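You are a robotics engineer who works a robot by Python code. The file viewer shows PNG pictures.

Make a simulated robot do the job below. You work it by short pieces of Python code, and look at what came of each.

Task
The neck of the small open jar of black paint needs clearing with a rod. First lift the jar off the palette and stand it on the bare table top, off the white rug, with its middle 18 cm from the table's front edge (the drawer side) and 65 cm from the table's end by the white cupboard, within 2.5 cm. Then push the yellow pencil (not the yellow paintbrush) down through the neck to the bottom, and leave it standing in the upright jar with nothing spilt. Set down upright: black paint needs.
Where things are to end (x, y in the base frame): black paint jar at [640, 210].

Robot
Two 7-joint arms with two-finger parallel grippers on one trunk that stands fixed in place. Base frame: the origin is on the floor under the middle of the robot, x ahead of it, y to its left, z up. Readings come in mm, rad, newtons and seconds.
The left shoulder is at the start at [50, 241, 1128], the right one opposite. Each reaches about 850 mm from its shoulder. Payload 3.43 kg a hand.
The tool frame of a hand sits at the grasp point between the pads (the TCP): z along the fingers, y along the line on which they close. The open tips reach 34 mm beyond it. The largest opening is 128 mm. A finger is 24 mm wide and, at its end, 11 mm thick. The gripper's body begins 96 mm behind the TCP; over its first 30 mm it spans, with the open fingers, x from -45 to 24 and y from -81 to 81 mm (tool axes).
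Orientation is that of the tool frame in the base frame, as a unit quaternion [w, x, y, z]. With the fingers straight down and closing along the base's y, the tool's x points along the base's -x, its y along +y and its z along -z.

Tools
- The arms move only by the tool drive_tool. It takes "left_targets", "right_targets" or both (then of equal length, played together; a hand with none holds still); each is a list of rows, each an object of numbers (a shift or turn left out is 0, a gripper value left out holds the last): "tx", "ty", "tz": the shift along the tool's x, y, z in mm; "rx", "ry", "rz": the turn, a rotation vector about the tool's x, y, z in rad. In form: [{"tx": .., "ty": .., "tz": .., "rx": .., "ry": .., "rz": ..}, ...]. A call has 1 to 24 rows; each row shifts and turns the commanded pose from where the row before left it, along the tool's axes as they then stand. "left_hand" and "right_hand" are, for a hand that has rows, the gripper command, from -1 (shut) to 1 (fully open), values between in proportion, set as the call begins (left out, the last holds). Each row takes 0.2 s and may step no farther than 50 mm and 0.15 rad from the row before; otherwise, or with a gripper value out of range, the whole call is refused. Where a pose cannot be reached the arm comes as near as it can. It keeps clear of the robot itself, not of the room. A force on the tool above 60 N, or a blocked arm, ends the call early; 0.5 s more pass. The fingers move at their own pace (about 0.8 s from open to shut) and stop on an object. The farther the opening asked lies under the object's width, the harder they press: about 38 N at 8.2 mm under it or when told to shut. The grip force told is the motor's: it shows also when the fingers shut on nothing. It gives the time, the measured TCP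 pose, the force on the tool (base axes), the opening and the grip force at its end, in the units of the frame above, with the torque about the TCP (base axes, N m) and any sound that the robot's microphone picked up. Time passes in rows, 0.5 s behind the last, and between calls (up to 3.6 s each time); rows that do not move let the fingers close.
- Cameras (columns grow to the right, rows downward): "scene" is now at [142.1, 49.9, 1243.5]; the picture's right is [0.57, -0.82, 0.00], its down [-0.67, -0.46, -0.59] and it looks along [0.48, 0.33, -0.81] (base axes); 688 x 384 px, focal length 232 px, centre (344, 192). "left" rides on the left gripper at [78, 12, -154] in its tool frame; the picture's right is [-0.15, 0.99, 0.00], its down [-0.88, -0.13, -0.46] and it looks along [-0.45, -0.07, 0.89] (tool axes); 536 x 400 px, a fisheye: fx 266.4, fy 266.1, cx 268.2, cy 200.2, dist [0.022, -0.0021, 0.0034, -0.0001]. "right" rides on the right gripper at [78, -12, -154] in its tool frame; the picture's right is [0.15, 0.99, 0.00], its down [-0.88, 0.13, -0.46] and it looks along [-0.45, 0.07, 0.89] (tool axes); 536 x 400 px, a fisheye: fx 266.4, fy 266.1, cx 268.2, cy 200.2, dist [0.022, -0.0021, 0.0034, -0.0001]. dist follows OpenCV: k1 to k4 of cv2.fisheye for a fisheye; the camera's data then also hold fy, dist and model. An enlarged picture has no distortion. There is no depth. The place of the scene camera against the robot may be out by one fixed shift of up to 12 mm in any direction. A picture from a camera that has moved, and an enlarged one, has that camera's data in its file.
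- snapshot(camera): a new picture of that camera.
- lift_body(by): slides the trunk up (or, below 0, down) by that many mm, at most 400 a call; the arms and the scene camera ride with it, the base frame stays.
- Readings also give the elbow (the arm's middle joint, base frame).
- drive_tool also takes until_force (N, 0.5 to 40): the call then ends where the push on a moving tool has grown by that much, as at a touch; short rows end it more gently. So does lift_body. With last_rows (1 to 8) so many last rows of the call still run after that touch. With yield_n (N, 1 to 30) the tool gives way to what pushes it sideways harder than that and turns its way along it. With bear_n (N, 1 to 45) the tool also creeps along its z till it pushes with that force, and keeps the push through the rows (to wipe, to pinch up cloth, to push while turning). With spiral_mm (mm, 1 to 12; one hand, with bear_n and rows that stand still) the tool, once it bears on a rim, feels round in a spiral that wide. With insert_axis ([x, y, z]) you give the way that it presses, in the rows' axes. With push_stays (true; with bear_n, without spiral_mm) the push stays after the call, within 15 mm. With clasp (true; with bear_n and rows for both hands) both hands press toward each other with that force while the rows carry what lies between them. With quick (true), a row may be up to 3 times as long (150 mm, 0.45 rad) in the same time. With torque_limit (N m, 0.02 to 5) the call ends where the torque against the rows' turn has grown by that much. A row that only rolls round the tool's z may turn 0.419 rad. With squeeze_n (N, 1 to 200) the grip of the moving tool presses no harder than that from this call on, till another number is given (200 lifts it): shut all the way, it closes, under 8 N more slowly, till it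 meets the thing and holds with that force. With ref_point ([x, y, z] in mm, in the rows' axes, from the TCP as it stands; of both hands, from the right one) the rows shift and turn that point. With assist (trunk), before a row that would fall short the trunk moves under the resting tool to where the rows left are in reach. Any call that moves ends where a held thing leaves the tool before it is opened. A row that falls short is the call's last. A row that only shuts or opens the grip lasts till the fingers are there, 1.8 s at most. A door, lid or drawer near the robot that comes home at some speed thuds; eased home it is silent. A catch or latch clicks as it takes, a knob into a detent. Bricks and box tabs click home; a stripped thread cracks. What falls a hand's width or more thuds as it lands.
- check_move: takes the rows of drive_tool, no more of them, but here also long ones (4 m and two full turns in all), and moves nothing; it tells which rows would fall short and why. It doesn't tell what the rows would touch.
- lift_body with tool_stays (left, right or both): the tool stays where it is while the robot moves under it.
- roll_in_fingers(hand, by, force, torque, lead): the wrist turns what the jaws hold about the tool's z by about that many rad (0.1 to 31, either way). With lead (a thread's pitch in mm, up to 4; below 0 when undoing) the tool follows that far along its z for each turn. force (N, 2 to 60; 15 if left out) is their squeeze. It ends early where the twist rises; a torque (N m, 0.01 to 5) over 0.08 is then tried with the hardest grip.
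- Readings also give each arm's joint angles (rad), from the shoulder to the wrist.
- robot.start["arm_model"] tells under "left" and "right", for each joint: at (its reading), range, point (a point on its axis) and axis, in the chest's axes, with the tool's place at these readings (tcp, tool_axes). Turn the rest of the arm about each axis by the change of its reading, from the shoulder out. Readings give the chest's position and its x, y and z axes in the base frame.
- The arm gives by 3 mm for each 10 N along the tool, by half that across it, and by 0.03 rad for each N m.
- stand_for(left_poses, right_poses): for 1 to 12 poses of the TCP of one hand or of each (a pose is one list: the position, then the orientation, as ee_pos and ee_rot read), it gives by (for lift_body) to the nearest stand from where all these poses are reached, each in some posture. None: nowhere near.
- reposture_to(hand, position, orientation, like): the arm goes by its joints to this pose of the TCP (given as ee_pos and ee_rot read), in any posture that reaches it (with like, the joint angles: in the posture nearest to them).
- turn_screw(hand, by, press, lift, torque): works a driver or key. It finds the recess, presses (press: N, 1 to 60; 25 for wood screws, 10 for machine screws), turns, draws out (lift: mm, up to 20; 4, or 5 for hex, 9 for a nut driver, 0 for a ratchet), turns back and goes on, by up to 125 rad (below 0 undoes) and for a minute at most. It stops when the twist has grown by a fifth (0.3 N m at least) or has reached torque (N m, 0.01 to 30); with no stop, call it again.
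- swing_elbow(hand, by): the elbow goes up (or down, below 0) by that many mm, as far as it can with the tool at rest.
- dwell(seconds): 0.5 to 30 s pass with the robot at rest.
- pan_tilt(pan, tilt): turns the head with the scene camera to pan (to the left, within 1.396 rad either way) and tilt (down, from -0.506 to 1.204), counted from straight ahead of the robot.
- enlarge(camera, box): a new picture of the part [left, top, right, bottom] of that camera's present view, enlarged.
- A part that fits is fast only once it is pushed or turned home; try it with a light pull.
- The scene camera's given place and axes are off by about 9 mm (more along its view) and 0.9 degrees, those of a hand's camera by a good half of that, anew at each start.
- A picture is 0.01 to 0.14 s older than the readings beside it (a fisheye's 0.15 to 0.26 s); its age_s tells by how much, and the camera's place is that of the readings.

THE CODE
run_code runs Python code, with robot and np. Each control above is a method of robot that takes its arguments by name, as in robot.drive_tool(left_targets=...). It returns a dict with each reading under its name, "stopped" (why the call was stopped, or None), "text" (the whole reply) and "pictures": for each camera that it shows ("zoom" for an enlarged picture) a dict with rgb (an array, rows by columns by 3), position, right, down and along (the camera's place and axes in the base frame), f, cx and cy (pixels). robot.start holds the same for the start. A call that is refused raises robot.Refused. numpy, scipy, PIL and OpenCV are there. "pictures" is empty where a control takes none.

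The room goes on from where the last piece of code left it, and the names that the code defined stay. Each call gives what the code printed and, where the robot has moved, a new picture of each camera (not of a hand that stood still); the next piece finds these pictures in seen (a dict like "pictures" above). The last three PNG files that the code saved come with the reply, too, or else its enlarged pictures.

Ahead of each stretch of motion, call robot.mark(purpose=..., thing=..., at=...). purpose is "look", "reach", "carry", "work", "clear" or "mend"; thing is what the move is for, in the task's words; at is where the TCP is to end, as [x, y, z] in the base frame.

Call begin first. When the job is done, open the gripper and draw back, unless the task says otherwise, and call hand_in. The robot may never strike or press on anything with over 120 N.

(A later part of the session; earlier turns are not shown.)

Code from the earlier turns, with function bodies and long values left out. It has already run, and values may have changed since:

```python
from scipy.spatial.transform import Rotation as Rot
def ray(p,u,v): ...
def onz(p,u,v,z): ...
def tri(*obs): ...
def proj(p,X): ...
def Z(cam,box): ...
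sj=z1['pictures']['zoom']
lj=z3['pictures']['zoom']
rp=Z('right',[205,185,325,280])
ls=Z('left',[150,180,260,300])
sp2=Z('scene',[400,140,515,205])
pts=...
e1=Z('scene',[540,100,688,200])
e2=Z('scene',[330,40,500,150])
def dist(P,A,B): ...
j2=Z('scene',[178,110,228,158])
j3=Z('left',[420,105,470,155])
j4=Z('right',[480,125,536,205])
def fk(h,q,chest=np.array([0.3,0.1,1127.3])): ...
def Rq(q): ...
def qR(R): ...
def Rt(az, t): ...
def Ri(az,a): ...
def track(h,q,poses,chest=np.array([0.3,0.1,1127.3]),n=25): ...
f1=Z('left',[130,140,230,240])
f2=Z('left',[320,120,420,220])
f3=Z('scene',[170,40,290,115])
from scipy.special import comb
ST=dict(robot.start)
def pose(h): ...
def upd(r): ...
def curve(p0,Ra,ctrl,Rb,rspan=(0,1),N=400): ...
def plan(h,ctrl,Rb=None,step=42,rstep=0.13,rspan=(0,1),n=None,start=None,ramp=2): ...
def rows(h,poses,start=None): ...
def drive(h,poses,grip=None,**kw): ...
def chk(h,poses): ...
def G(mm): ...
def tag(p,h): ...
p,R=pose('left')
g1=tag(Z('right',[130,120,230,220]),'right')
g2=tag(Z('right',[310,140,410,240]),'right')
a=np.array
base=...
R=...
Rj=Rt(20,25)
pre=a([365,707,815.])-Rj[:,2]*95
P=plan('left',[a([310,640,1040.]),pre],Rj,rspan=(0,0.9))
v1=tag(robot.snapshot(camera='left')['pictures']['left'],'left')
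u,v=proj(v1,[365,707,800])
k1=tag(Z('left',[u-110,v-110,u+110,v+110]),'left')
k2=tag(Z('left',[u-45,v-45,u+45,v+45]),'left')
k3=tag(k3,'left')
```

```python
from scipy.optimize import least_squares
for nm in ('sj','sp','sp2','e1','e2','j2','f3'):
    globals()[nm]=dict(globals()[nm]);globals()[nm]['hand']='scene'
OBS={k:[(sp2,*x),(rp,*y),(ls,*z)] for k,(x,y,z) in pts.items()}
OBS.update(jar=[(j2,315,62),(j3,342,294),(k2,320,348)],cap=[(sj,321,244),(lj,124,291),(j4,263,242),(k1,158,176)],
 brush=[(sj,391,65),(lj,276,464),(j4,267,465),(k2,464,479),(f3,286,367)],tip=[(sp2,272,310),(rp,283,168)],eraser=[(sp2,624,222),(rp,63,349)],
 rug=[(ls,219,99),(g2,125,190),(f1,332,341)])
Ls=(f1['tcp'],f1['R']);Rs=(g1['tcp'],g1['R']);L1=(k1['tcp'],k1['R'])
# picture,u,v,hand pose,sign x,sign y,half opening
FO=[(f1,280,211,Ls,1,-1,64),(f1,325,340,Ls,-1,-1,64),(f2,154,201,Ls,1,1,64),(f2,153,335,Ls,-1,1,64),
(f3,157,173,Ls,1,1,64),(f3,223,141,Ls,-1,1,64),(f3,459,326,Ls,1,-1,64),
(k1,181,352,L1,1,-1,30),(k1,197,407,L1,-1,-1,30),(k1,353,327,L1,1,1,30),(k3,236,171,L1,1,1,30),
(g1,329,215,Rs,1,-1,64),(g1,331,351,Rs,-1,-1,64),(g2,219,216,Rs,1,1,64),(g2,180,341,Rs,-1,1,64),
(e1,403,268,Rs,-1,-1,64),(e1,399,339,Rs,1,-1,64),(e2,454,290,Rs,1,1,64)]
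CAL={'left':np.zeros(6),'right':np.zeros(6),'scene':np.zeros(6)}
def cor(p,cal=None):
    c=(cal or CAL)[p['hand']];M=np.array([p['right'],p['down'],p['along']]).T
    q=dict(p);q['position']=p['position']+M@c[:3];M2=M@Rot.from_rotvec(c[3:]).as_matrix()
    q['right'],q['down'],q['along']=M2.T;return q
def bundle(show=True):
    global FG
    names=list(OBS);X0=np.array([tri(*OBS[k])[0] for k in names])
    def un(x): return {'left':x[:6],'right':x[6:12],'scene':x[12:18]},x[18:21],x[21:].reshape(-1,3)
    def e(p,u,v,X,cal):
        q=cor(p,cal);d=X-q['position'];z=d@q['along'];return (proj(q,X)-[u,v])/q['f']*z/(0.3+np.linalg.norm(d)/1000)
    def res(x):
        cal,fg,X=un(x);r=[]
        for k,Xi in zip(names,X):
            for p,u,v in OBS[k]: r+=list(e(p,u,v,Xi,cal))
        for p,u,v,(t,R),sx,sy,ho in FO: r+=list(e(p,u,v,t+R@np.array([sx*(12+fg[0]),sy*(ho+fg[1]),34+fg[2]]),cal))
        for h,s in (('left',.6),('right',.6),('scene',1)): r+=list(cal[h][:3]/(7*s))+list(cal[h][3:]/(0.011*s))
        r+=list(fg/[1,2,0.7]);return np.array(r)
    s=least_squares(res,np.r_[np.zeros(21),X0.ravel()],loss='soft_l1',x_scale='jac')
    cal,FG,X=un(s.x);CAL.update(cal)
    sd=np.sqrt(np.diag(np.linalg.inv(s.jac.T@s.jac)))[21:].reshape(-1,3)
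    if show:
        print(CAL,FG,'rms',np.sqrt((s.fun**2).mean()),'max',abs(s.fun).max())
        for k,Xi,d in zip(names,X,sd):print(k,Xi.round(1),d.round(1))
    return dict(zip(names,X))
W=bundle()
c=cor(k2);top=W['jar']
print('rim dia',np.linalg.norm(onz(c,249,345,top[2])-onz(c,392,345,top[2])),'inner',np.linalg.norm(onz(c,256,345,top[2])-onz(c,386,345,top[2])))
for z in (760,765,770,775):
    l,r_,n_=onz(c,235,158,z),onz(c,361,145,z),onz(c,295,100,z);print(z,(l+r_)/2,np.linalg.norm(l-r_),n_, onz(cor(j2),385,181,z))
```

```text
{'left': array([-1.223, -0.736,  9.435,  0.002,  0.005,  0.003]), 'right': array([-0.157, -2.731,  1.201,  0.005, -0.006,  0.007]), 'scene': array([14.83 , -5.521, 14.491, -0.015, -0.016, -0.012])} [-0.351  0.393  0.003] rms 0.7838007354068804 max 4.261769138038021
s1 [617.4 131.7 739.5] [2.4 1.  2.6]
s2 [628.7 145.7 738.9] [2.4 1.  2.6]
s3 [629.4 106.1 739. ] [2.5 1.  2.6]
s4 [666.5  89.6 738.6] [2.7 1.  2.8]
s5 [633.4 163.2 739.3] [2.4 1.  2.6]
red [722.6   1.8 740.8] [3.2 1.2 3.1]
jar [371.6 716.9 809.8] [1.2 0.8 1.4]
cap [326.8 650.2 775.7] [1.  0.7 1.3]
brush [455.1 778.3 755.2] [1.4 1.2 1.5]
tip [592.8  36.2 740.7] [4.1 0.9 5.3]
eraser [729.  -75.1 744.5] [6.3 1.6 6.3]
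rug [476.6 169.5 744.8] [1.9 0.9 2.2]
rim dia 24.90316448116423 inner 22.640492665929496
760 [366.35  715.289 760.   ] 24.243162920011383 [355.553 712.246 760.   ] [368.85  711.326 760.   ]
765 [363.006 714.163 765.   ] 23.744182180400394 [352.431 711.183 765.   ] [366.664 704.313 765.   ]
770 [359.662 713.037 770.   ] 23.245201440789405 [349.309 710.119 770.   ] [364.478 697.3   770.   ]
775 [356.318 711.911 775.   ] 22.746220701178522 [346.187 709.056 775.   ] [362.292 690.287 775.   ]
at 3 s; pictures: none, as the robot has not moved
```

```python
for p,u,v,(t,R),sx,sy,ho in FO:
    X=t+R@np.array([sx*(12+FG[0]),sy*(ho+FG[1]),34+FG[2]]);print(p['hand'],sx,sy,ho,(proj(cor(p),X)-[u,v]).round(1))
for k in OBS: print(k,[(p['hand'],(proj(cor(p),W[k])-[u,v]).round(1)) for p,u,v in OBS[k]])
print('raw LL',tri((j3,342,294),(k2,320,348)),tri((lj,276,464),(k2,464,479)))
for p in (f1,k1): print(p['R'].T@(p['position']-p['tcp']),p['R'].T@p['along'],p['R'].T@p['right'])
```

```text
left 1 -1 64 [ 1.8 -8. ]
left -1 -1 64 [ 0.1 -5.1]
left 1 1 64 [-1.2 -4.1]
left -1 1 64 [-0.5 -2.8]
scene 1 1 64 [-0. -1.]
scene -1 1 64 [ 3.1 -2.5]
scene 1 -1 64 [-0.4  0.2]
left 1 -1 30 [0.4 2.5]
left -1 -1 30 [-1.4  5.7]
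left 1 1 30 [0.4 2.9]
scene 1 1 30 [-0.5 -1.5]
right 1 -1 64 [1.3 0.5]
right -1 -1 64 [-0.5 -1.1]
right 1 1 64 [0.1 0.1]
right -1 1 64 [-0.1  0.3]
scene -1 -1 64 [ 1.2 -2.3]
scene 1 -1 64 [-0.2  1.3]
scene 1 1 64 [-0.9  1.9]
s1 [('scene', array([ 0.2, -0.2])), ('right', array([ 0. , -0.4])), ('left', array([0.1, 0.2]))]
s2 [('scene', array([ 0.5, -0.1])), ('right', array([ 0.2, -0.1])), ('left', array([ 0.1, -0.2]))]
s3 [('scene', array([ 0.1, -0.3])), ('right', array([-0.1, -0.2])), ('left', array([ 0.1, -0.1]))]
s4 [('scene', array([-0.3,  0.1])), ('right', array([-0.1,  0. ])), ('left', array([-0. ,  0.2]))]
s5 [('scene', array([ 0.1, -0.4])), ('right', array([-0.1, -0.2])), ('left', array([ 0.1, -0.1]))]
red [('scene', array([-0.9,  0.4])), ('right', array([-0.3, -0.1])), ('left', array([-0.1,  0.7]))]
jar [('scene', array([0.3, 1.5])), ('left', array([-0.3, -1.2])), ('left', array([0.3, 1.5]))]
cap [('scene', array([0.7, 1.6])), ('left', array([0.9, 0.4])), ('right', array([ 0.3, -0.7])), ('left', array([-0.2,  0.1]))]
brush [('scene', array([0. , 0.4])), ('left', array([-0.1,  0.1])), ('right', array([0. , 0.2])), ('left', array([0.2, 1. ])), ('scene', array([-0.5,  1.1]))]
tip [('scene', array([-0.3, -0.4])), ('right', array([-0.4, -0.2]))]
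eraser [('scene', array([-0.3, -0.3])), ('right', array([-0.3, -0.1]))]
rug [('left', array([-0. ,  0.2])), ('right', array([0.1, 3.4])), ('left', array([-0.5, -4.4]))]
raw LL (array([368.173, 716.365, 814.351]), [1.4, 1.4]) (array([451.725, 777.51 , 759.816]), [1.0, 1.0])
[  75.5   12.6 -154.3] [-0.451 -0.065  0.89 ] [-0.145  0.99  -0.001]
[  76.497   13.579 -151.536] [-0.452 -0.068  0.89 ] [-0.146  0.989  0.001]
at 3 s; pictures: none, as the robot has not moved
```

```python
MNT={}
for h,p in (('left',f1),('right',g1)):
    M=np.array([p['right'],p['down'],p['along']]).T;MNT[h]=(p['R'].T@(p['position']-p['tcp']),p['R'].T@M)
def tag(p,h):
    p=dict(p);p['hand']=h
    if h!='scene':
        M=np.array([p['right'],p['down'],p['along']]).T;R=Rot.from_matrix(M@MNT[h][1].T).as_matrix()
        p['R']=R;p['tcp']=p['position']-R@MNT[h][0]
    return p
def ZT_(cam,box): return tag(Z(cam,box),cam)
def sync(h='left'):
    r=robot.snapshot(camera=h);p=tag(r['pictures'][h],h);ST[h+'_ee_pos']=p['tcp'];ST[h+'_ee_rot']=qR(p['R']);return p
def look(cam,X,w):
    p=tag(robot.snapshot(camera=cam)['pictures'][cam],cam);u,v=proj(cor(p),X)
    return ZT_(cam,[u-w,v-w*(0.56 if cam=='scene' else 1),u+w,v+w*(0.56 if cam=='scene' else 1)])
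k1=tag(k1,'left');print(k1['tcp'],pre,sync()['tcp'],Rot.from_matrix(k1['R']@Rj.T).as_rotvec())
L1n=(k1['tcp'],k1['R'])
FO=[(p,u,v,(L1n if ho==30 else L),sx,sy,ho) for p,u,v,L,sx,sy,ho in FO]
OBS['rug']=OBS['rug'][:2]
W=bundle()
c=cor(k2);top=W['jar']
print('rim dia',np.linalg.norm(onz(c,249,345,top[2])-onz(c,392,345,top[2])),'inner',np.linalg.norm(onz(c,256,345,top[2])-onz(c,386,345,top[2])))
for z in (750,755,760,765):
    l,r_,n_=onz(c,235,158,z),onz(c,361,145,z),onz(c,295,100,z);print(z,(l+r_)/2,np.linalg.norm(l-r_),n_, onz(cor(j2),385,181,z))
```

```text
[326.689 693.448 901.248] [327.273 693.268 901.099] [326.689 693.448 901.248] [-0.003  0.001  0.   ]
{'left': array([-0.634, -1.468,  9.386,  0.001,  0.003,  0.005]), 'right': array([ 0.271, -2.267,  0.951,  0.008, -0.008,  0.007]), 'scene': array([14.156, -6.057, 14.275, -0.017, -0.014, -0.012])} [-0.507  0.539  0.063] rms 0.5468868575186051 max 2.2348146059958554
s1 [616.4 130.6 739.4] [2.3 0.9 2.5]
s2 [627.8 144.7 738.8] [2.3 1.  2.5]
s3 [628.4 105.1 739. ] [2.4 0.9 2.6]
s4 [665.4  88.5 738.7] [2.6 1.  2.7]
s5 [632.5 162.1 739.1] [2.3 1.  2.5]
red [721.1   0.7 741.2] [3.1 1.1 3.1]
jar [372.  717.2 808.3] [1.1 0.8 1.3]
cap [326.8 650.2 774.4] [1.  0.7 1.3]
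brush [455.7 778.4 753.5] [1.4 1.2 1.4]
tip [591.8  35.2 740.7] [4.  0.9 5.3]
eraser [727.4 -76.1 744.9] [6.2 1.6 6.2]
rug [475.2 168.7 744.1] [1.8 0.9 2.4]
rim dia 25.033240814758656 inner 22.758740390642046
750 [372.298 717.35  750.   ] 25.190962783666755 [361.069 714.218 750.   ] [372.887 723.123 750.   ]
755 [368.95  716.236 755.   ] 24.691968269910134 [357.944 713.166 755.   ] [370.705 716.147 755.   ]
760 [365.601 715.121 760.   ] 24.192973756153513 [354.818 712.113 760.   ] [368.524 709.172 760.   ]
765 [362.253 714.007 765.   ] 23.693979242396786 [351.692 711.061 765.   ] [366.342 702.196 765.   ]
at 3 s; pictures: none, as the robot has not moved
```

```python
gj=a([371.3,717.1,792.])-Rj[:,2]*19
robot.mark(purpose='reach',thing='black paint jar',at=[float(x) for x in gj])
r=drive('left',plan('left',[gj-Rj[:,2]*50,gj],Rj,step=25))
v=sync();print(v['tcp'],gj)
m1=look('left',[371,717,790],70);m2=look('scene',[371,717,790],50)
```

```text
clock: 4.7
left_ee_pos: [364.4, 713.2, 810.6]
left_ee_rot: [0.212, -0.171, 0.961, 0.037]
left_ft_force: [0.2, -0.2, 0.4]
left_torque: [0.0, -0.01, -0.02]
left_opening: 60.0
left_grip_force: 0.1
left_joint angles: [0.89, 1.728, -1.381, 1.347, 1.841, -0.693, -0.099]
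left_elbow: [31.0, 550.6, 1150.0]
right_ee_pos: [371.5, 7.1, 1128.0]
right_ee_rot: [0.0, 0.0, 1.0, 0.001]
right_ft_force: [-0.4, 0.1, 0.4]
right_torque: [0.0, 0.0, -0.02]
right_opening: 127.9
right_grip_force: 0.1
right_joint angles: [2.026, 0.168, -1.349, 1.515, -1.117, 1.868, -1.674]
right_elbow: [322.8, -275.1, 1266.4]
left joints allow a turn about the tool's z of: [2.793, -3.142]
trunk travel left (down, up): [-299.0, 102.0]
chest position: [0.3, 0.1, 1127.0]
chest axes: [[1.0, 0.0, 0.0], [0.0, 1.0, 0.0], [0.0, 0.0, 1.0]]
head pan, tilt: [0.604, 0.944]
[365.028 711.924 808.398] [363.755 714.354 809.22 ]
at 5 s; pictures: scene, left, 050_zoom.png, 052_zoom.png
```

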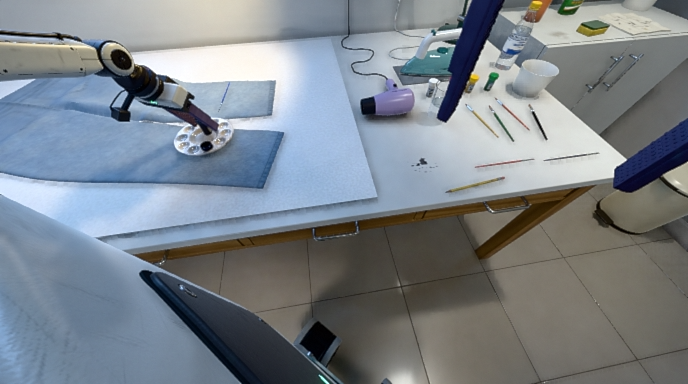

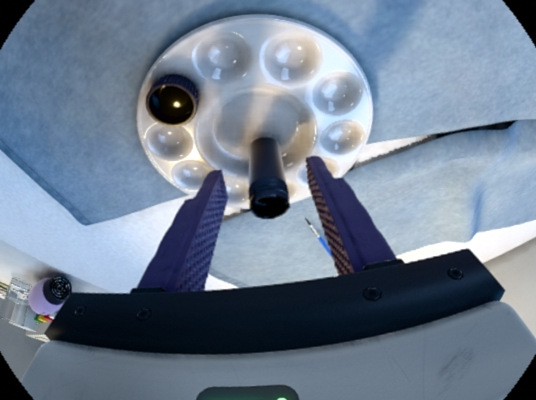

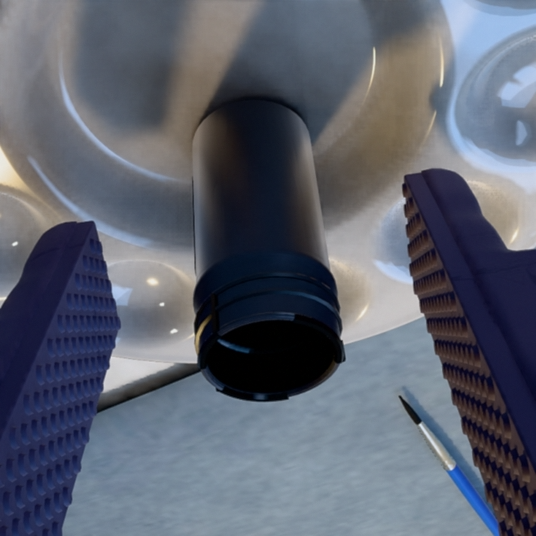

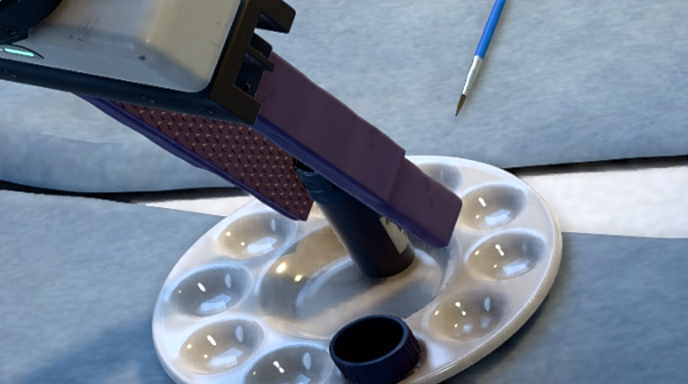

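```python
OBS['jar'].append((m1,270,357));OBS['brush']+=[(m1,399,395),(m2,457,116)]
L2=(m1['tcp'],m1['R'])
FO+=[(m1,94,222,L2,1,-1,30),(m1,119,325,L2,-1,-1,30),(m1,405,175,L2,1,1,30),(m2,305,220,L2,1,1,30)]
W=bundle()
print(m1['tcp'],Rot.from_matrix(m1['R']@Rj.T).as_rotvec())
print('top in tool',m1['R'].T@(W['jar']-m1['tcp']), m1['R'].T@(onz(cor(m1),270,357,W['jar'][2])-m1['tcp']))
c=cor(m1)
for z in (748,752,756):
    l,r_=onz(c,192,147,z),onz(c,311,139,z);print(z,(l+r_)/2,np.linalg.norm(l-r_),m1['R'].T@((l+r_)/2-m1['tcp']),onz(cor(j2),385,181,z))
```

```text
{'left': array([-0.431, -1.602,  9.179,  0.001,  0.001,  0.004]), 'right': array([ 0.35 , -2.282,  0.774,  0.008, -0.008,  0.007]), 'scene': array([13.996, -5.864, 14.211, -0.016, -0.014, -0.012])} [-0.472  0.619  0.063] rms 0.5549505603290783 max 2.185565745235352
s1 [615.9 130.4 740.4] [2.  0.8 2.4]
s2 [627.3 144.4 739.7] [2.1 0.8 2.4]
s3 [627.9 104.9 740. ] [2.1 0.8 2.5]
s4 [664.8  88.3 739.7] [2.3 0.8 2.6]
s5 [632.  161.9 740. ] [2.  0.8 2.4]
red [720.3   0.6 742.4] [2.8 1.  2.9]
jar [371.8 716.3 808.7] [1.  0.7 1.1]
cap [326.8 650.  774.3] [0.9 0.6 1.2]
brush [455.4 777.3 754.1] [1.2 1.  1.1]
tip [591.6  35.1 741.4] [3.9 0.8 5.2]
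eraser [727.  -76.1 745.7] [6.  1.6 6.1]
rug [474.9 168.4 744.8] [1.6 0.8 2.3]
[365.028 711.924 808.398] [-0.002  0.002 -0.   ]
top in tool [-7.271  1.816  3.009] [-7.29   1.452  3.019]
748 [375.312 716.898 748.   ] 25.89824337942887 [15.098  1.241 59.573] [373.947 725.884 748.   ]
752 [371.997 715.976 752.   ] 25.257394639775075 [16.527  1.502 54.501] [372.198 720.304 752.   ]
756 [368.683 715.054 756.   ] 24.616545900121142 [17.956  1.763 49.429] [370.449 714.723 756.   ]
at 5 s; pictures: none, as the robot has not moved
```

```python
r=upd(robot.drive_tool(left_targets=[{'ty':1.5},{},{},{},{}],left_hand=-1,squeeze_n=12));print(r['text'])
v=sync();print(v['tcp'])
m3=look('left',[371,717,790],70);m4=look('scene',[371,717,790],50)
```

```text
clock: 6.2
left_ee_pos: [363.1, 716.2, 809.8]
left_ee_rot: [0.213, -0.171, 0.961, 0.037]
left_ft_force: [0.2, -0.3, 0.5]
left_mean force: [0.2, -0.07, 0.03]
left_torque: [-0.01, -0.04, -0.02]
left_opening: 41.7
left_grip_force: 0.1
left_joint angles: [0.89, 1.728, -1.384, 1.34, 1.85, -0.689, -0.11]
left_elbow: [31.0, 550.6, 1150.0]
right_ee_pos: [371.3, 7.2, 1128.0]
right_ee_rot: [0.0, 0.0, 1.0, 0.0]
right_ft_force: [-0.5, 0.5, 0.3]
right_mean force: [0.25, 0.13, 0.22]
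right_torque: [0.03, -0.01, 0.0]
right_opening: 127.9
right_grip_force: 0.1
right_joint angles: [2.026, 0.168, -1.349, 1.515, -1.117, 1.868, -1.674]
right_elbow: [322.8, -275.1, 1266.4]
left joints allow a turn about the tool's z of: [2.793, -3.142]
trunk travel left (down, up): [-299.0, 102.0]
chest position: [0.2, 0.1, 1127.0]
chest axes: [[1.0, 0.0, 0.0001], [0.0, 1.0, 0.0], [-0.0001, 0.0, 1.0]]
head pan, tilt: [0.604, 0.944]
[363.433 715.807 807.287]
at 7 s; pictures: scene, left, 057_zoom.png, 059_zoom.png
```

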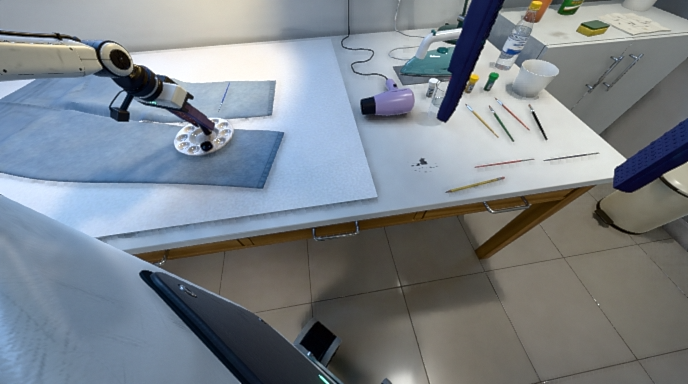

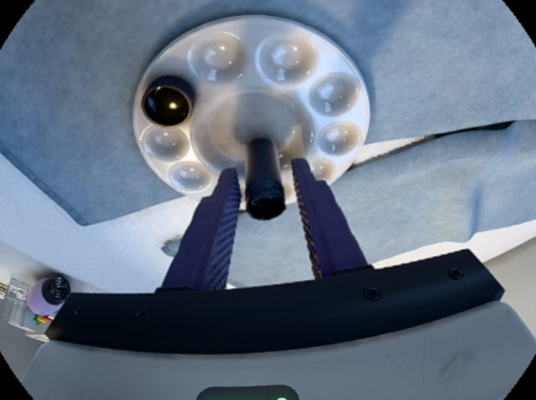

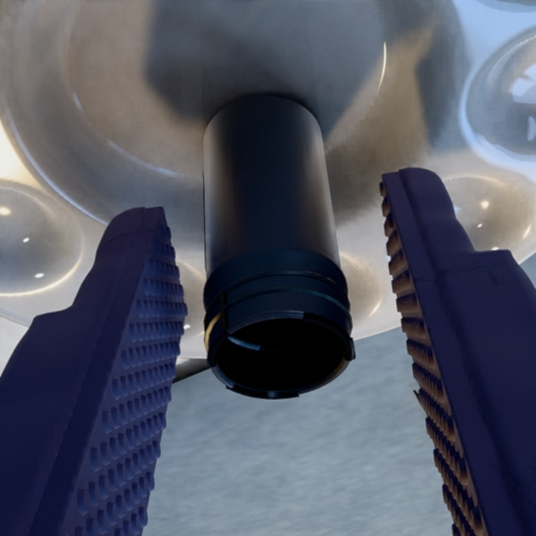

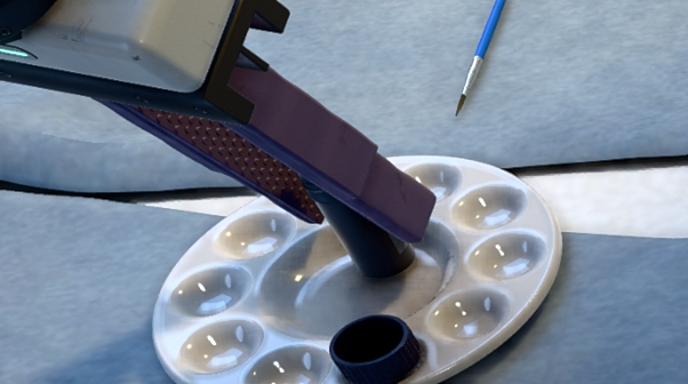

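```python
r=upd(robot.drive_tool(left_targets=[{}],left_hand=-1));print(r['text'])
v=sync();print(v['tcp'])
m3=look('left',[371,717,790],70);m4=look('scene',[371,717,790],50)
```

```text
clock: 7.7
left_ee_pos: [363.3, 716.2, 809.8]
left_ee_rot: [0.213, -0.17, 0.961, 0.036]
left_ft_force: [-0.4, 0.5, -0.2]
left_mean force: [-0.32, -0.07, 0.43]
left_torque: [0.0, 0.01, -0.01]
left_opening: 24.7
left_grip_force: 10.5
left_joint angles: [0.89, 1.728, -1.384, 1.339, 1.85, -0.691, -0.112]
left_elbow: [31.0, 550.6, 1150.0]
right_ee_pos: [371.4, 7.2, 1128.0]
right_ee_rot: [0.0, 0.0, 1.0, 0.0]
right_ft_force: [0.1, -1.0, -0.1]
right_mean force: [-0.22, 0.18, 0.15]
right_torque: [-0.01, 0.02, 0.0]
right_opening: 127.9
right_grip_force: 0.1
right_joint angles: [2.026, 0.168, -1.349, 1.515, -1.117, 1.868, -1.674]
right_elbow: [322.8, -275.1, 1266.4]
left joints allow a turn about the tool's z of: [2.793, -3.142]
trunk travel left (down, up): [-299.0, 102.0]
chest position: [0.3, 0.1, 1127.0]
chest axes: [[1.0, 0.0, 0.0], [0.0, 1.0, 0.0], [0.0, 0.0, 1.0]]
head pan, tilt: [0.604, 0.944]
[363.657 715.671 807.305]
at 8 s; pictures: scene, left, 064_zoom.png, 066_zoom.png
```

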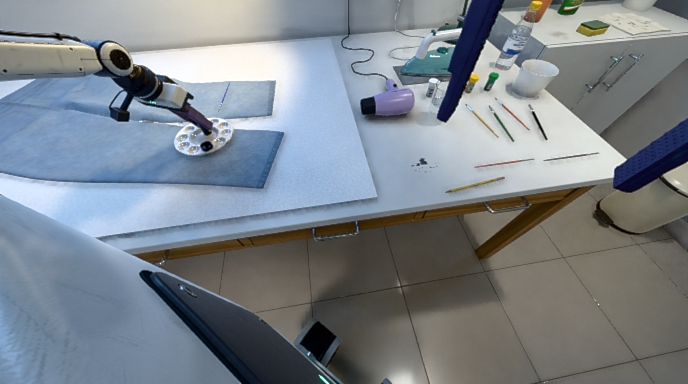

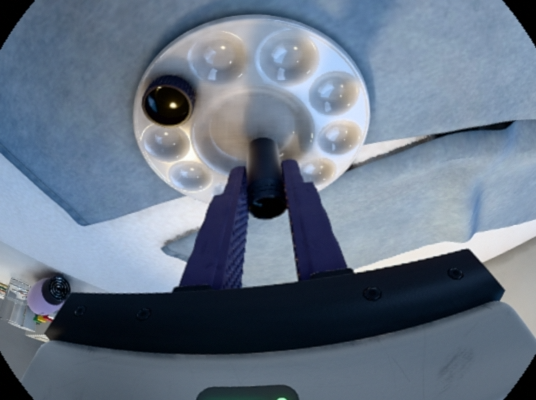

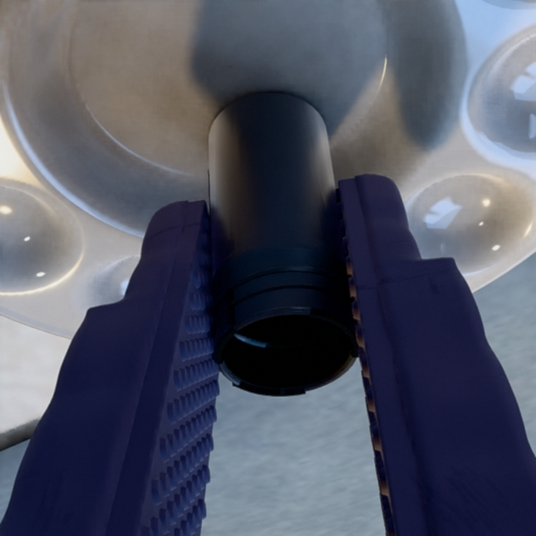

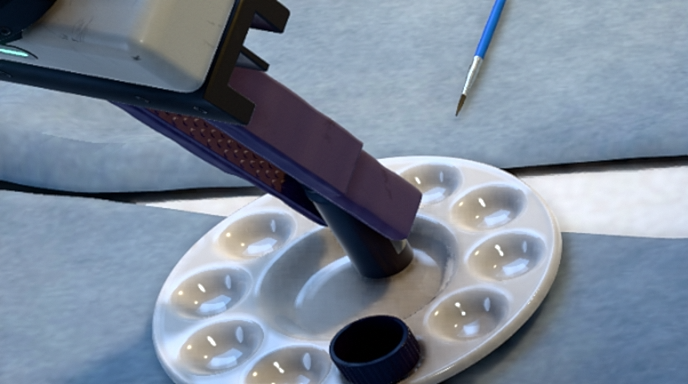

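```python
CMD=[a([363.3,716.0,809.3]),Rj]
def pose(h): return CMD[0].copy(),CMD[1].copy()
def drive(h,poses,grip=None,**kw):
    ar={h+'_targets':rows(h,poses)}
    if grip is not None:ar[h+'_hand']=grip
    r=upd(robot.drive_tool(**ar,**kw))
    if r['stopped']: CMD[:]=[a(r[h+'_ee_pos'],float),Rq(r[h+'_ee_rot'])]
    else: CMD[:]=[poses[-1][0].copy(),poses[-1][1].copy()]
    print('\n'.join(l for l in r['text'].split('\n') if not l.startswith(('right_','head','chest axes'))),'\nstopped',r['stopped'],'cmd',CMD[0]);return r
Rp=Rt(-25,25)
ov=a([632.5,213.5,813.])
P=plan('left',[a([363.3,716,890.]),a([363.3,716,900.]),a([632.5,213.5,880.]),a([632.5,213.5,870.]),ov],Rp,step=36,rspan=(0.1,0.9),ramp=3)
print(len(P),a([p for p,_ in P]).round())
robot.mark(purpose='carry',thing='black paint jar',at=[632.5,213.5,797])
r=drive('left',P)
n1=look('left',[640,210,780],80);n2=look('scene',[640,210,770],55)
```

```text
21 [[363. 716. 818.]
 [364. 714. 836.]
 [371. 701. 857.]
 [387. 672. 870.]
 [403. 641. 876.]
 [420. 610. 880.]
 [437. 579. 882.]
 [453. 548. 883.]
 [470. 517. 883.]
 [487. 485. 882.]
 [504. 454. 882.]
 [520. 423. 880.]
 [537. 392. 878.]
 [554. 361. 876.]
 [570. 330. 873.]
 [587. 299. 868.]
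 [603. 268. 863.]
 [620. 238. 853.]
 [630. 218. 838.]
 [632. 214. 822.]
 [632. 214. 813.]]
clock: 12.3
left_ee_pos: [634.5, 213.0, 810.7]
left_ee_rot: [0.212, 0.211, 0.953, -0.046]
left_ft_force: [0.5, 0.4, -0.6]
left_torque: [0.01, 0.02, 0.0]
left_opening: 24.4
left_grip_force: 10.2
left_joint angles: [1.129, 0.644, -1.18, 1.335, 1.117, -1.168, 0.199]
left_elbow: [287.6, 413.1, 1022.8]
left joints allow a turn about the tool's z of: [3.142, -3.665]
trunk travel left (down, up): [-299.0, 102.0]
chest position: [0.3, 0.2, 1127.4] 
stopped None cmd [632.5 213.5 813. ]
at 12 s; pictures: scene, left, 070_zoom.png, 072_zoom.png
```

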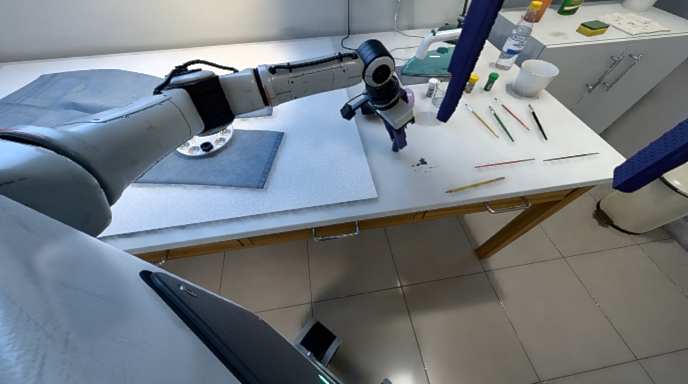

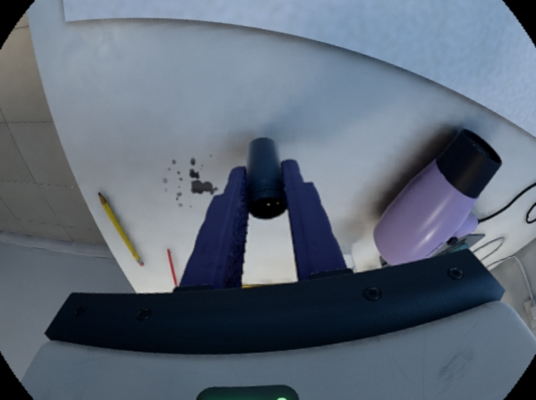

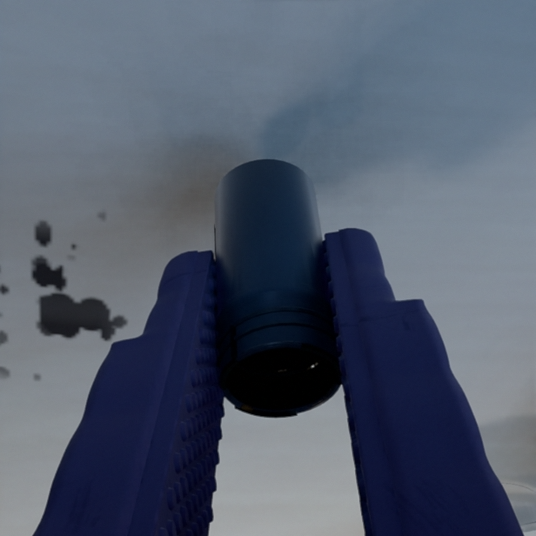

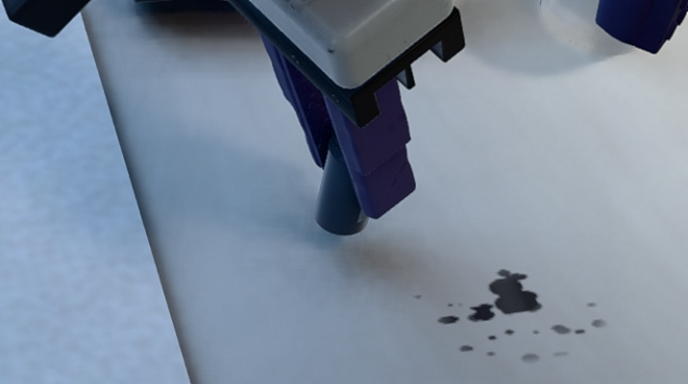

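```python
n3=ZT_('left',[150,140,230,220]);n4=ZT_('left',[80,180,180,280])
print(n3['tcp'])
p,R=pose('left')
r=drive('left',[(p-a([0,0,d]),R) for d in (4,8,10.5,13,15,17,19,21,23,25)],until_force=2.5)
n5=look('scene',[640,210,770],55);print(tag(robot.snapshot(camera='left')['pictures']['left'],'left')['tcp'])
```

```text
[632.707 213.597 808.033]
clock: 14.7
left_ee_pos: [633.5, 213.1, 794.8]
left_ee_rot: [0.213, 0.209, 0.953, -0.045]
left_ft_force: [0.8, -0.7, 0.5]
left_torque: [-0.01, -0.01, -0.05]
left_opening: 24.4
left_grip_force: 9.7
left_joint angles: [1.101, 0.639, -1.182, 1.319, 1.103, -1.136, 0.194]
left_elbow: [285.2, 411.1, 1019.3]
left joints allow a turn about the tool's z of: [3.316, -3.665]
trunk travel left (down, up): [-299.0, 102.0]
chest position: [0.2, 0.1, 1127.4]
stopped in row 9 (left hand): the force on the tool changed by as much as was asked; the commanded pose now lies on the row's line, as far along as the tool got 
stopped stopped in row 9 (left hand): the force on the tool changed by as much as was asked; the commanded pose now lies on the row's line, as far along as the tool got cmd [633.5 213.1 794.8]
[631.849 213.542 793.34 ]
at 15 s; pictures: scene, left, 074_zoom.png, 075_zoom.png, 078_zoom.png
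```

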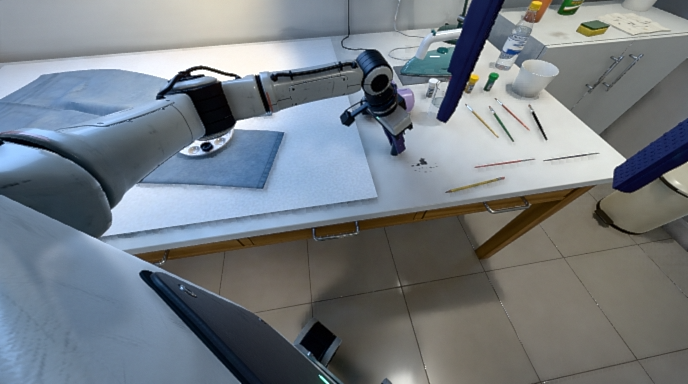

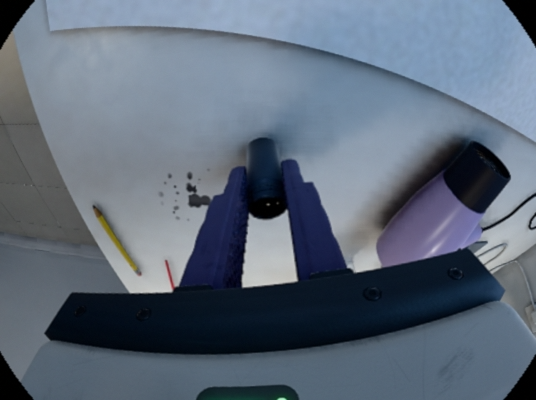

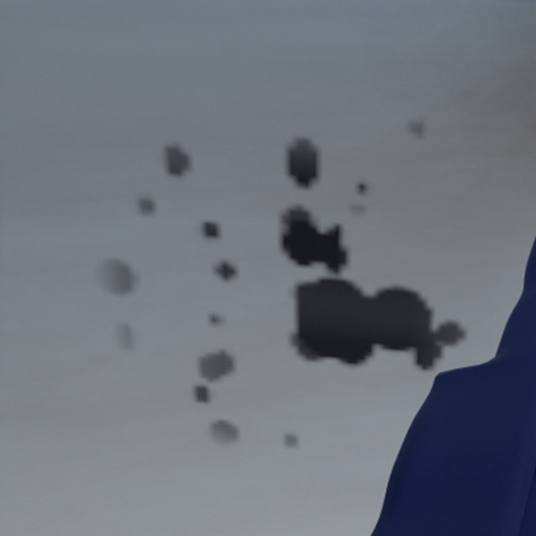

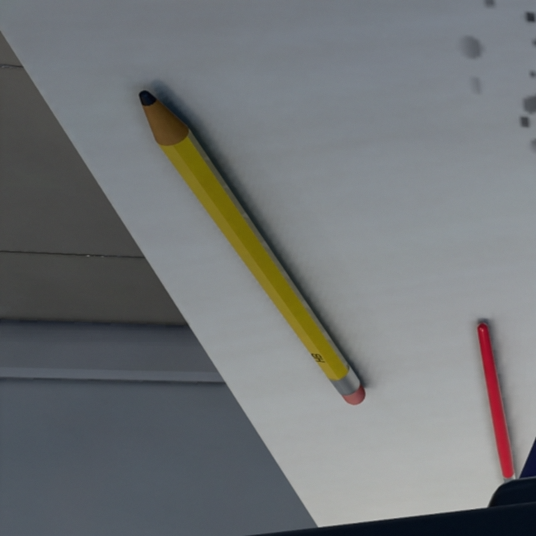

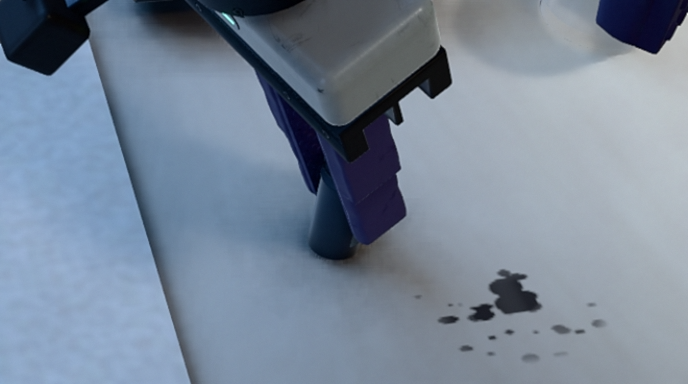

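```python
for k,uv in dict(s1=(177,160),s2=(303,162),s3=(117,276),s4=(223,432),s5=(416,128)).items(): OBS[k].append((n3,*uv))
OBS['tip'].append((n4,145,95));OBS['eraser'].append((n4,357,397));OBS['red'].append((n4,482,326))
W=bundle()
robot.mark(purpose='clear',thing='black paint jar',at=[620,215,860])
r=drive('left',[pose('left')],grip=G(52))
o1=look('left',[640,210,770],70);o2=look('scene',[640,210,770],55)
```

```text
{'left': array([-0.986, -0.689, 10.676,  0.006,  0.004,  0.005]), 'right': array([ 0.15 , -1.169,  1.162,  0.013, -0.007,  0.009]), 'scene': array([14.629, -7.691, 13.974, -0.022, -0.017, -0.008])} [-0.57   0.37  -0.008] rms 0.629177361731185 max 2.54197410239383
s1 [617.2 131.1 734.1] [0.8 0.7 1.2]
s2 [628.1 145.  734.1] [0.9 0.7 1.3]
s3 [628.6 105.3 734.1] [0.8 0.8 1.2]
s4 [665.4  88.5 734. ] [0.9 0.8 1.2]
s5 [632.6 162.6 734.4] [0.9 0.7 1.3]
red [722.2   0.1 735.5] [1.1 1.  1.2]
jar [370.8 716.  809.5] [1.1 0.8 1.2]
cap [326.3 650.4 774.9] [0.9 0.6 1.3]
brush [454.4 777.3 753.9] [1.3 1.2 1.3]
tip [591.7  35.  737.2] [0.7 0.9 1.2]
eraser [730.6 -77.7 736. ] [1.1 1.2 1.3]
rug [474.3 169.2 741.5] [1.2 0.8 2.1]
clock: 15.4
left_ee_pos: [631.9, 213.6, 794.8]
left_ee_rot: [0.213, 0.209, 0.953, -0.045]
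left_ft_force: [0.4, 0.1, 1.0]
left_mean force: [-0.09, -0.16, 0.33]
left_torque: [-0.03, -0.02, 0.0]
left_opening: 52.4
left_grip_force: 0.1
left_joint angles: [1.101, 0.641, -1.183, 1.325, 1.101, -1.136, 0.197]
left_elbow: [283.6, 411.0, 1018.6]
left joints allow a turn about the tool's z of: [3.316, -3.665]
trunk travel left (down, up): [-299.0, 102.0]
chest position: [0.3, 0.1, 1127.4] 
stopped None cmd [633.5 213.1 794.8]
at 15 s; pictures: scene, left, 083_zoom.png, 085_zoom.png
```

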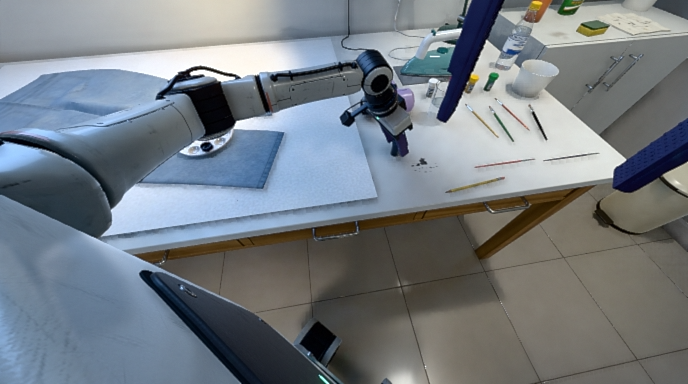

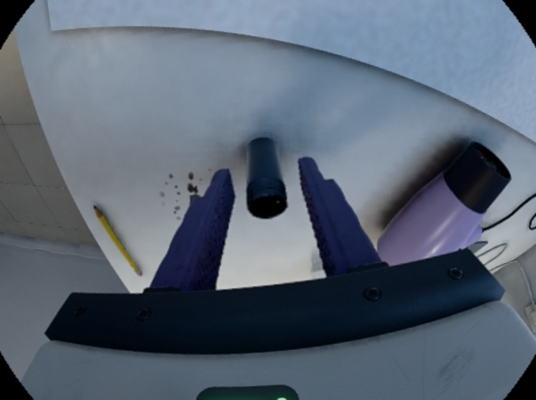

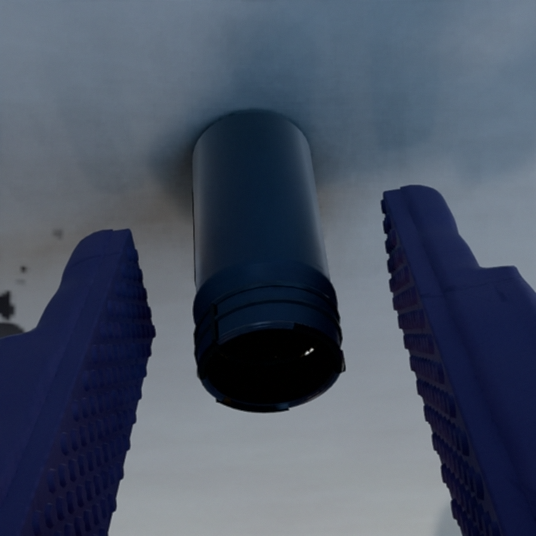

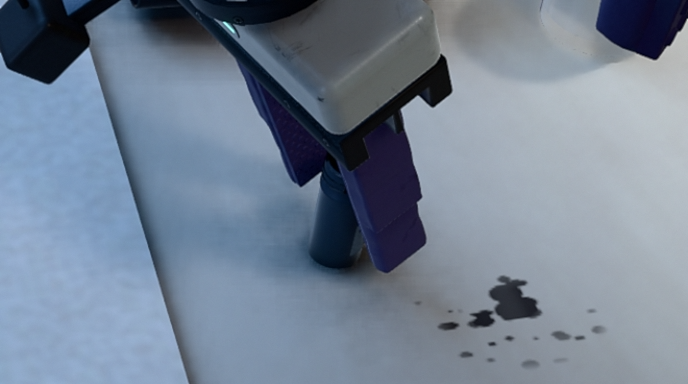

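```python
CMD[:]=[a([632.3,213.5,794.8]),Rp]
ZT=736.5
e=(W['eraser']-W['tip']);e[2]=0;Lp=np.linalg.norm(e);e/=Lp;azp=np.degrees(np.arctan2(e[1],e[0]));print(Lp,azp)
TL=28
Rg=Rt(azp,TL)
gp=W['tip']+e*65;gp[2]=ZT
CORN=a([11.5,0,34])
tg=gp-Rg@CORN
pre=tg+a([0,0,32])-e*6
p=CMD[0]
P=plan('left',[p+a([-18,8,75]),p+a([-25,12,105]),pre+a([-12,10,70]),pre],Rg,step=42,rspan=(0.25,1.0))
print(len(P),a([p for p,_ in P]).round())
chk('left',P+[(tg,Rg),(tg+a([0,0,80]),Rg),(a([610,210,935.]),Ri(0,90-TL)),(a([610,210,860.]),Ri(0,90-TL))])
```

```text
178.94392680027653 -39.062219069114406
10 [[629. 215. 807.]
 [624. 215. 831.]
 [617. 199. 863.]
 [616. 163. 873.]
 [617. 126. 872.]
 [619.  89. 865.]
 [623.  54. 853.]
 [627.  22. 834.]
 [631.   5. 816.]
 [633.   1. 804.]]
every row is in reach
at 15 s; pictures: scene
```

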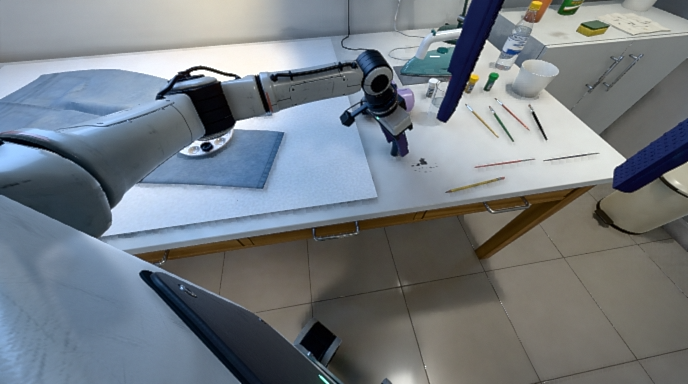

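```python
P=plan('left',[p+a([-12,6,50]),p+a([-20,9,85]),p+a([-25,12,105]),pre+a([-12,10,70]),pre],Rg,step=42,rspan=(0.35,1.0))
print(len(P),a([q for q,_ in P]).round())
robot.mark(purpose='reach',thing='yellow pencil',at=[float(x) for x in tg])
r=drive('left',P)
q1=look('left',gp+e*15,95);q2=look('scene',[640,210,770],50);q3=look('right',[640,210,770],35)
print(q1['tcp'])
```

```text
10 [[629. 215. 807.]
 [623. 217. 832.]
 [616. 205. 866.]
 [615. 168. 876.]
 [616. 130. 873.]
 [619.  92. 866.]
 [623.  56. 853.]
 [627.  23. 834.]
 [631.   6. 816.]
 [633.   1. 804.]]
clock: 17.9
left_ee_pos: [635.4, -0.3, 802.6]
left_ee_rot: [0.228, 0.322, 0.915, -0.078]
left_ft_force: [-0.6, 1.1, -0.7]
left_torque: [-0.01, 0.02, 0.01]
left_opening: 52.4
left_grip_force: 0.0
left_joint angles: [1.164, 0.188, -1.241, 1.107, 1.018, -1.119, 0.183]
left_elbow: [333.5, 281.0, 1011.4]
left joints allow a turn about the tool's z of: [3.316, -3.316]
trunk travel left (down, up): [-299.0, 102.0]
chest position: [0.3, 0.1, 1127.5] 
stopped None cmd [632.987   1.498 803.919]
[633.619  -0.516 801.35 ]
at 18 s; pictures: scene, left, 091_zoom.png, 093_zoom.png, 095_zoom.png
```

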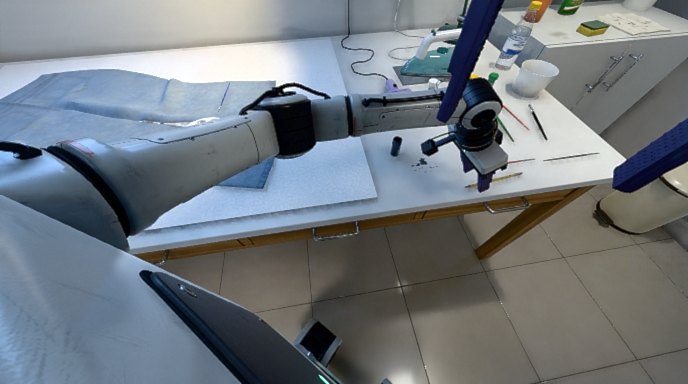

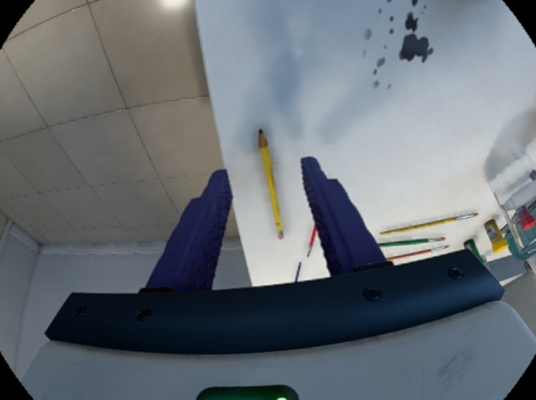

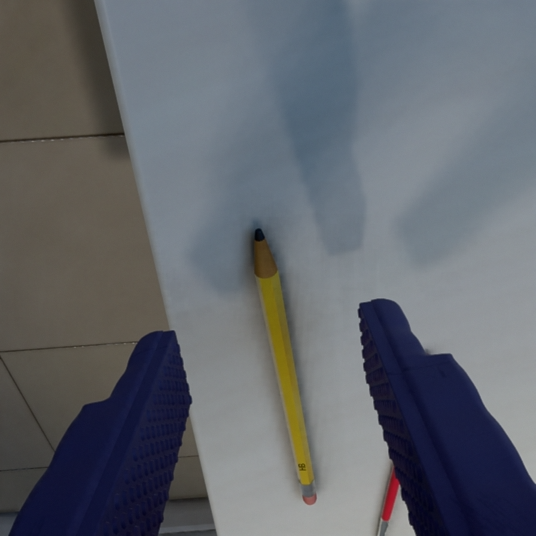

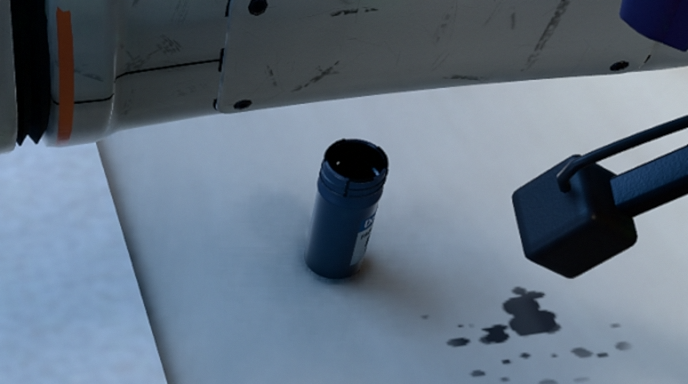

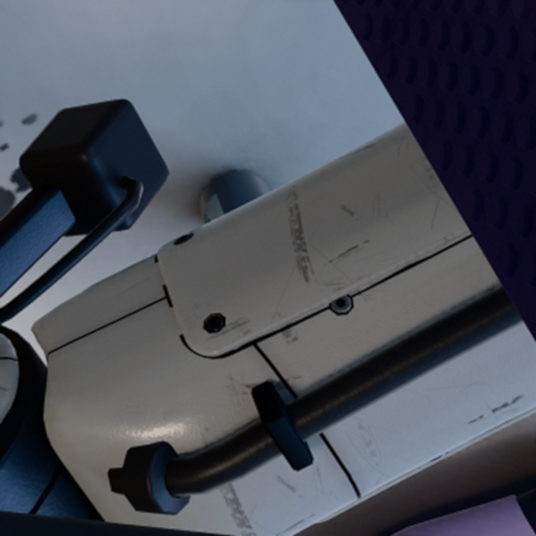

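```python
q4=ZT_('left',[245,120,305,180]);q5=ZT_('left',[248,185,308,245]);q6=ZT_('left',[350,0,450,100])
OBS['tip'].append((q1,259,231));OBS['eraser'].append((q1,310,500))
OBS['neck']=[(o1,270,367),(q2,356,160)]
for k,uv in dict(s2=(458,342),s4=(623,346),s5=(425,317)).items(): OBS[k].append((q2,*uv))
W=bundle()
c=cor(q1)
for z in (737,740):
    t_,e_=onz(c,259,231,z),onz(c,310,500,z);d=e_-t_
    print(t_,e_,np.degrees(np.arctan2(d[1],d[0])),q1['R'].T@(t_-q1['tcp']),q1['R'].T@(e_-q1['tcp']))
print('jar base',onz(cor(q2),334,259,735.5))
```

```text
{'left': array([-1.072, -0.777, 10.865,  0.006,  0.005,  0.003]), 'right': array([-0.041, -1.535,  1.497,  0.011, -0.006,  0.008]), 'scene': array([15.089, -7.384, 14.277, -0.021, -0.018, -0.009])} [-0.576  0.305  0.01 ] rms 7.439773228364194 max 87.88451975031427
s1 [617.1 131.5 734.9] [0.8 0.7 1.3]
s2 [627.9 145.5 734.9] [0.9 0.7 1.2]
s3 [628.5 105.8 734.9] [0.9 0.8 1.3]
s4 [665.4  89.1 734.8] [0.9 0.8 1.2]
s5 [632.4 163.  735.2] [0.9 0.6 1.3]
red [722.2   0.9 736.3] [1.1 1.1 1.2]
jar [370.4 715.8 809.8] [1.1 0.7 1.2]
cap [326.1 650.3 775.2] [0.9 0.6 1.3]
brush [453.7 776.9 754.5] [1.3 1.2 1.3]
tip [592.4  35.7 738.4] [0.8 0.9 1.3]
eraser [730.8 -76.3 738.5] [1.2 1.3 1.8]
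rug [474.6 169.5 741.9] [1.2 0.8 2.1]
neck [637.  209.6 793.3] [1.5 0.8 1.4]
[633.164   0.744 737.   ] [ 772.51  -111.686  737.   ] -38.897981306534575 [31.04   0.669 56.381] [-127.322    0.848  139.925]
[631.382   2.432 740.   ] [ 768.094 -107.872  740.   ] -38.8979813065346 [31.804  0.863 52.586] [-123.563    1.039  134.55 ]
jar base [639.819 209.8   735.5  ]
at 18 s; pictures: 097_zoom.png, 098_zoom.png, 099_zoom.png
```

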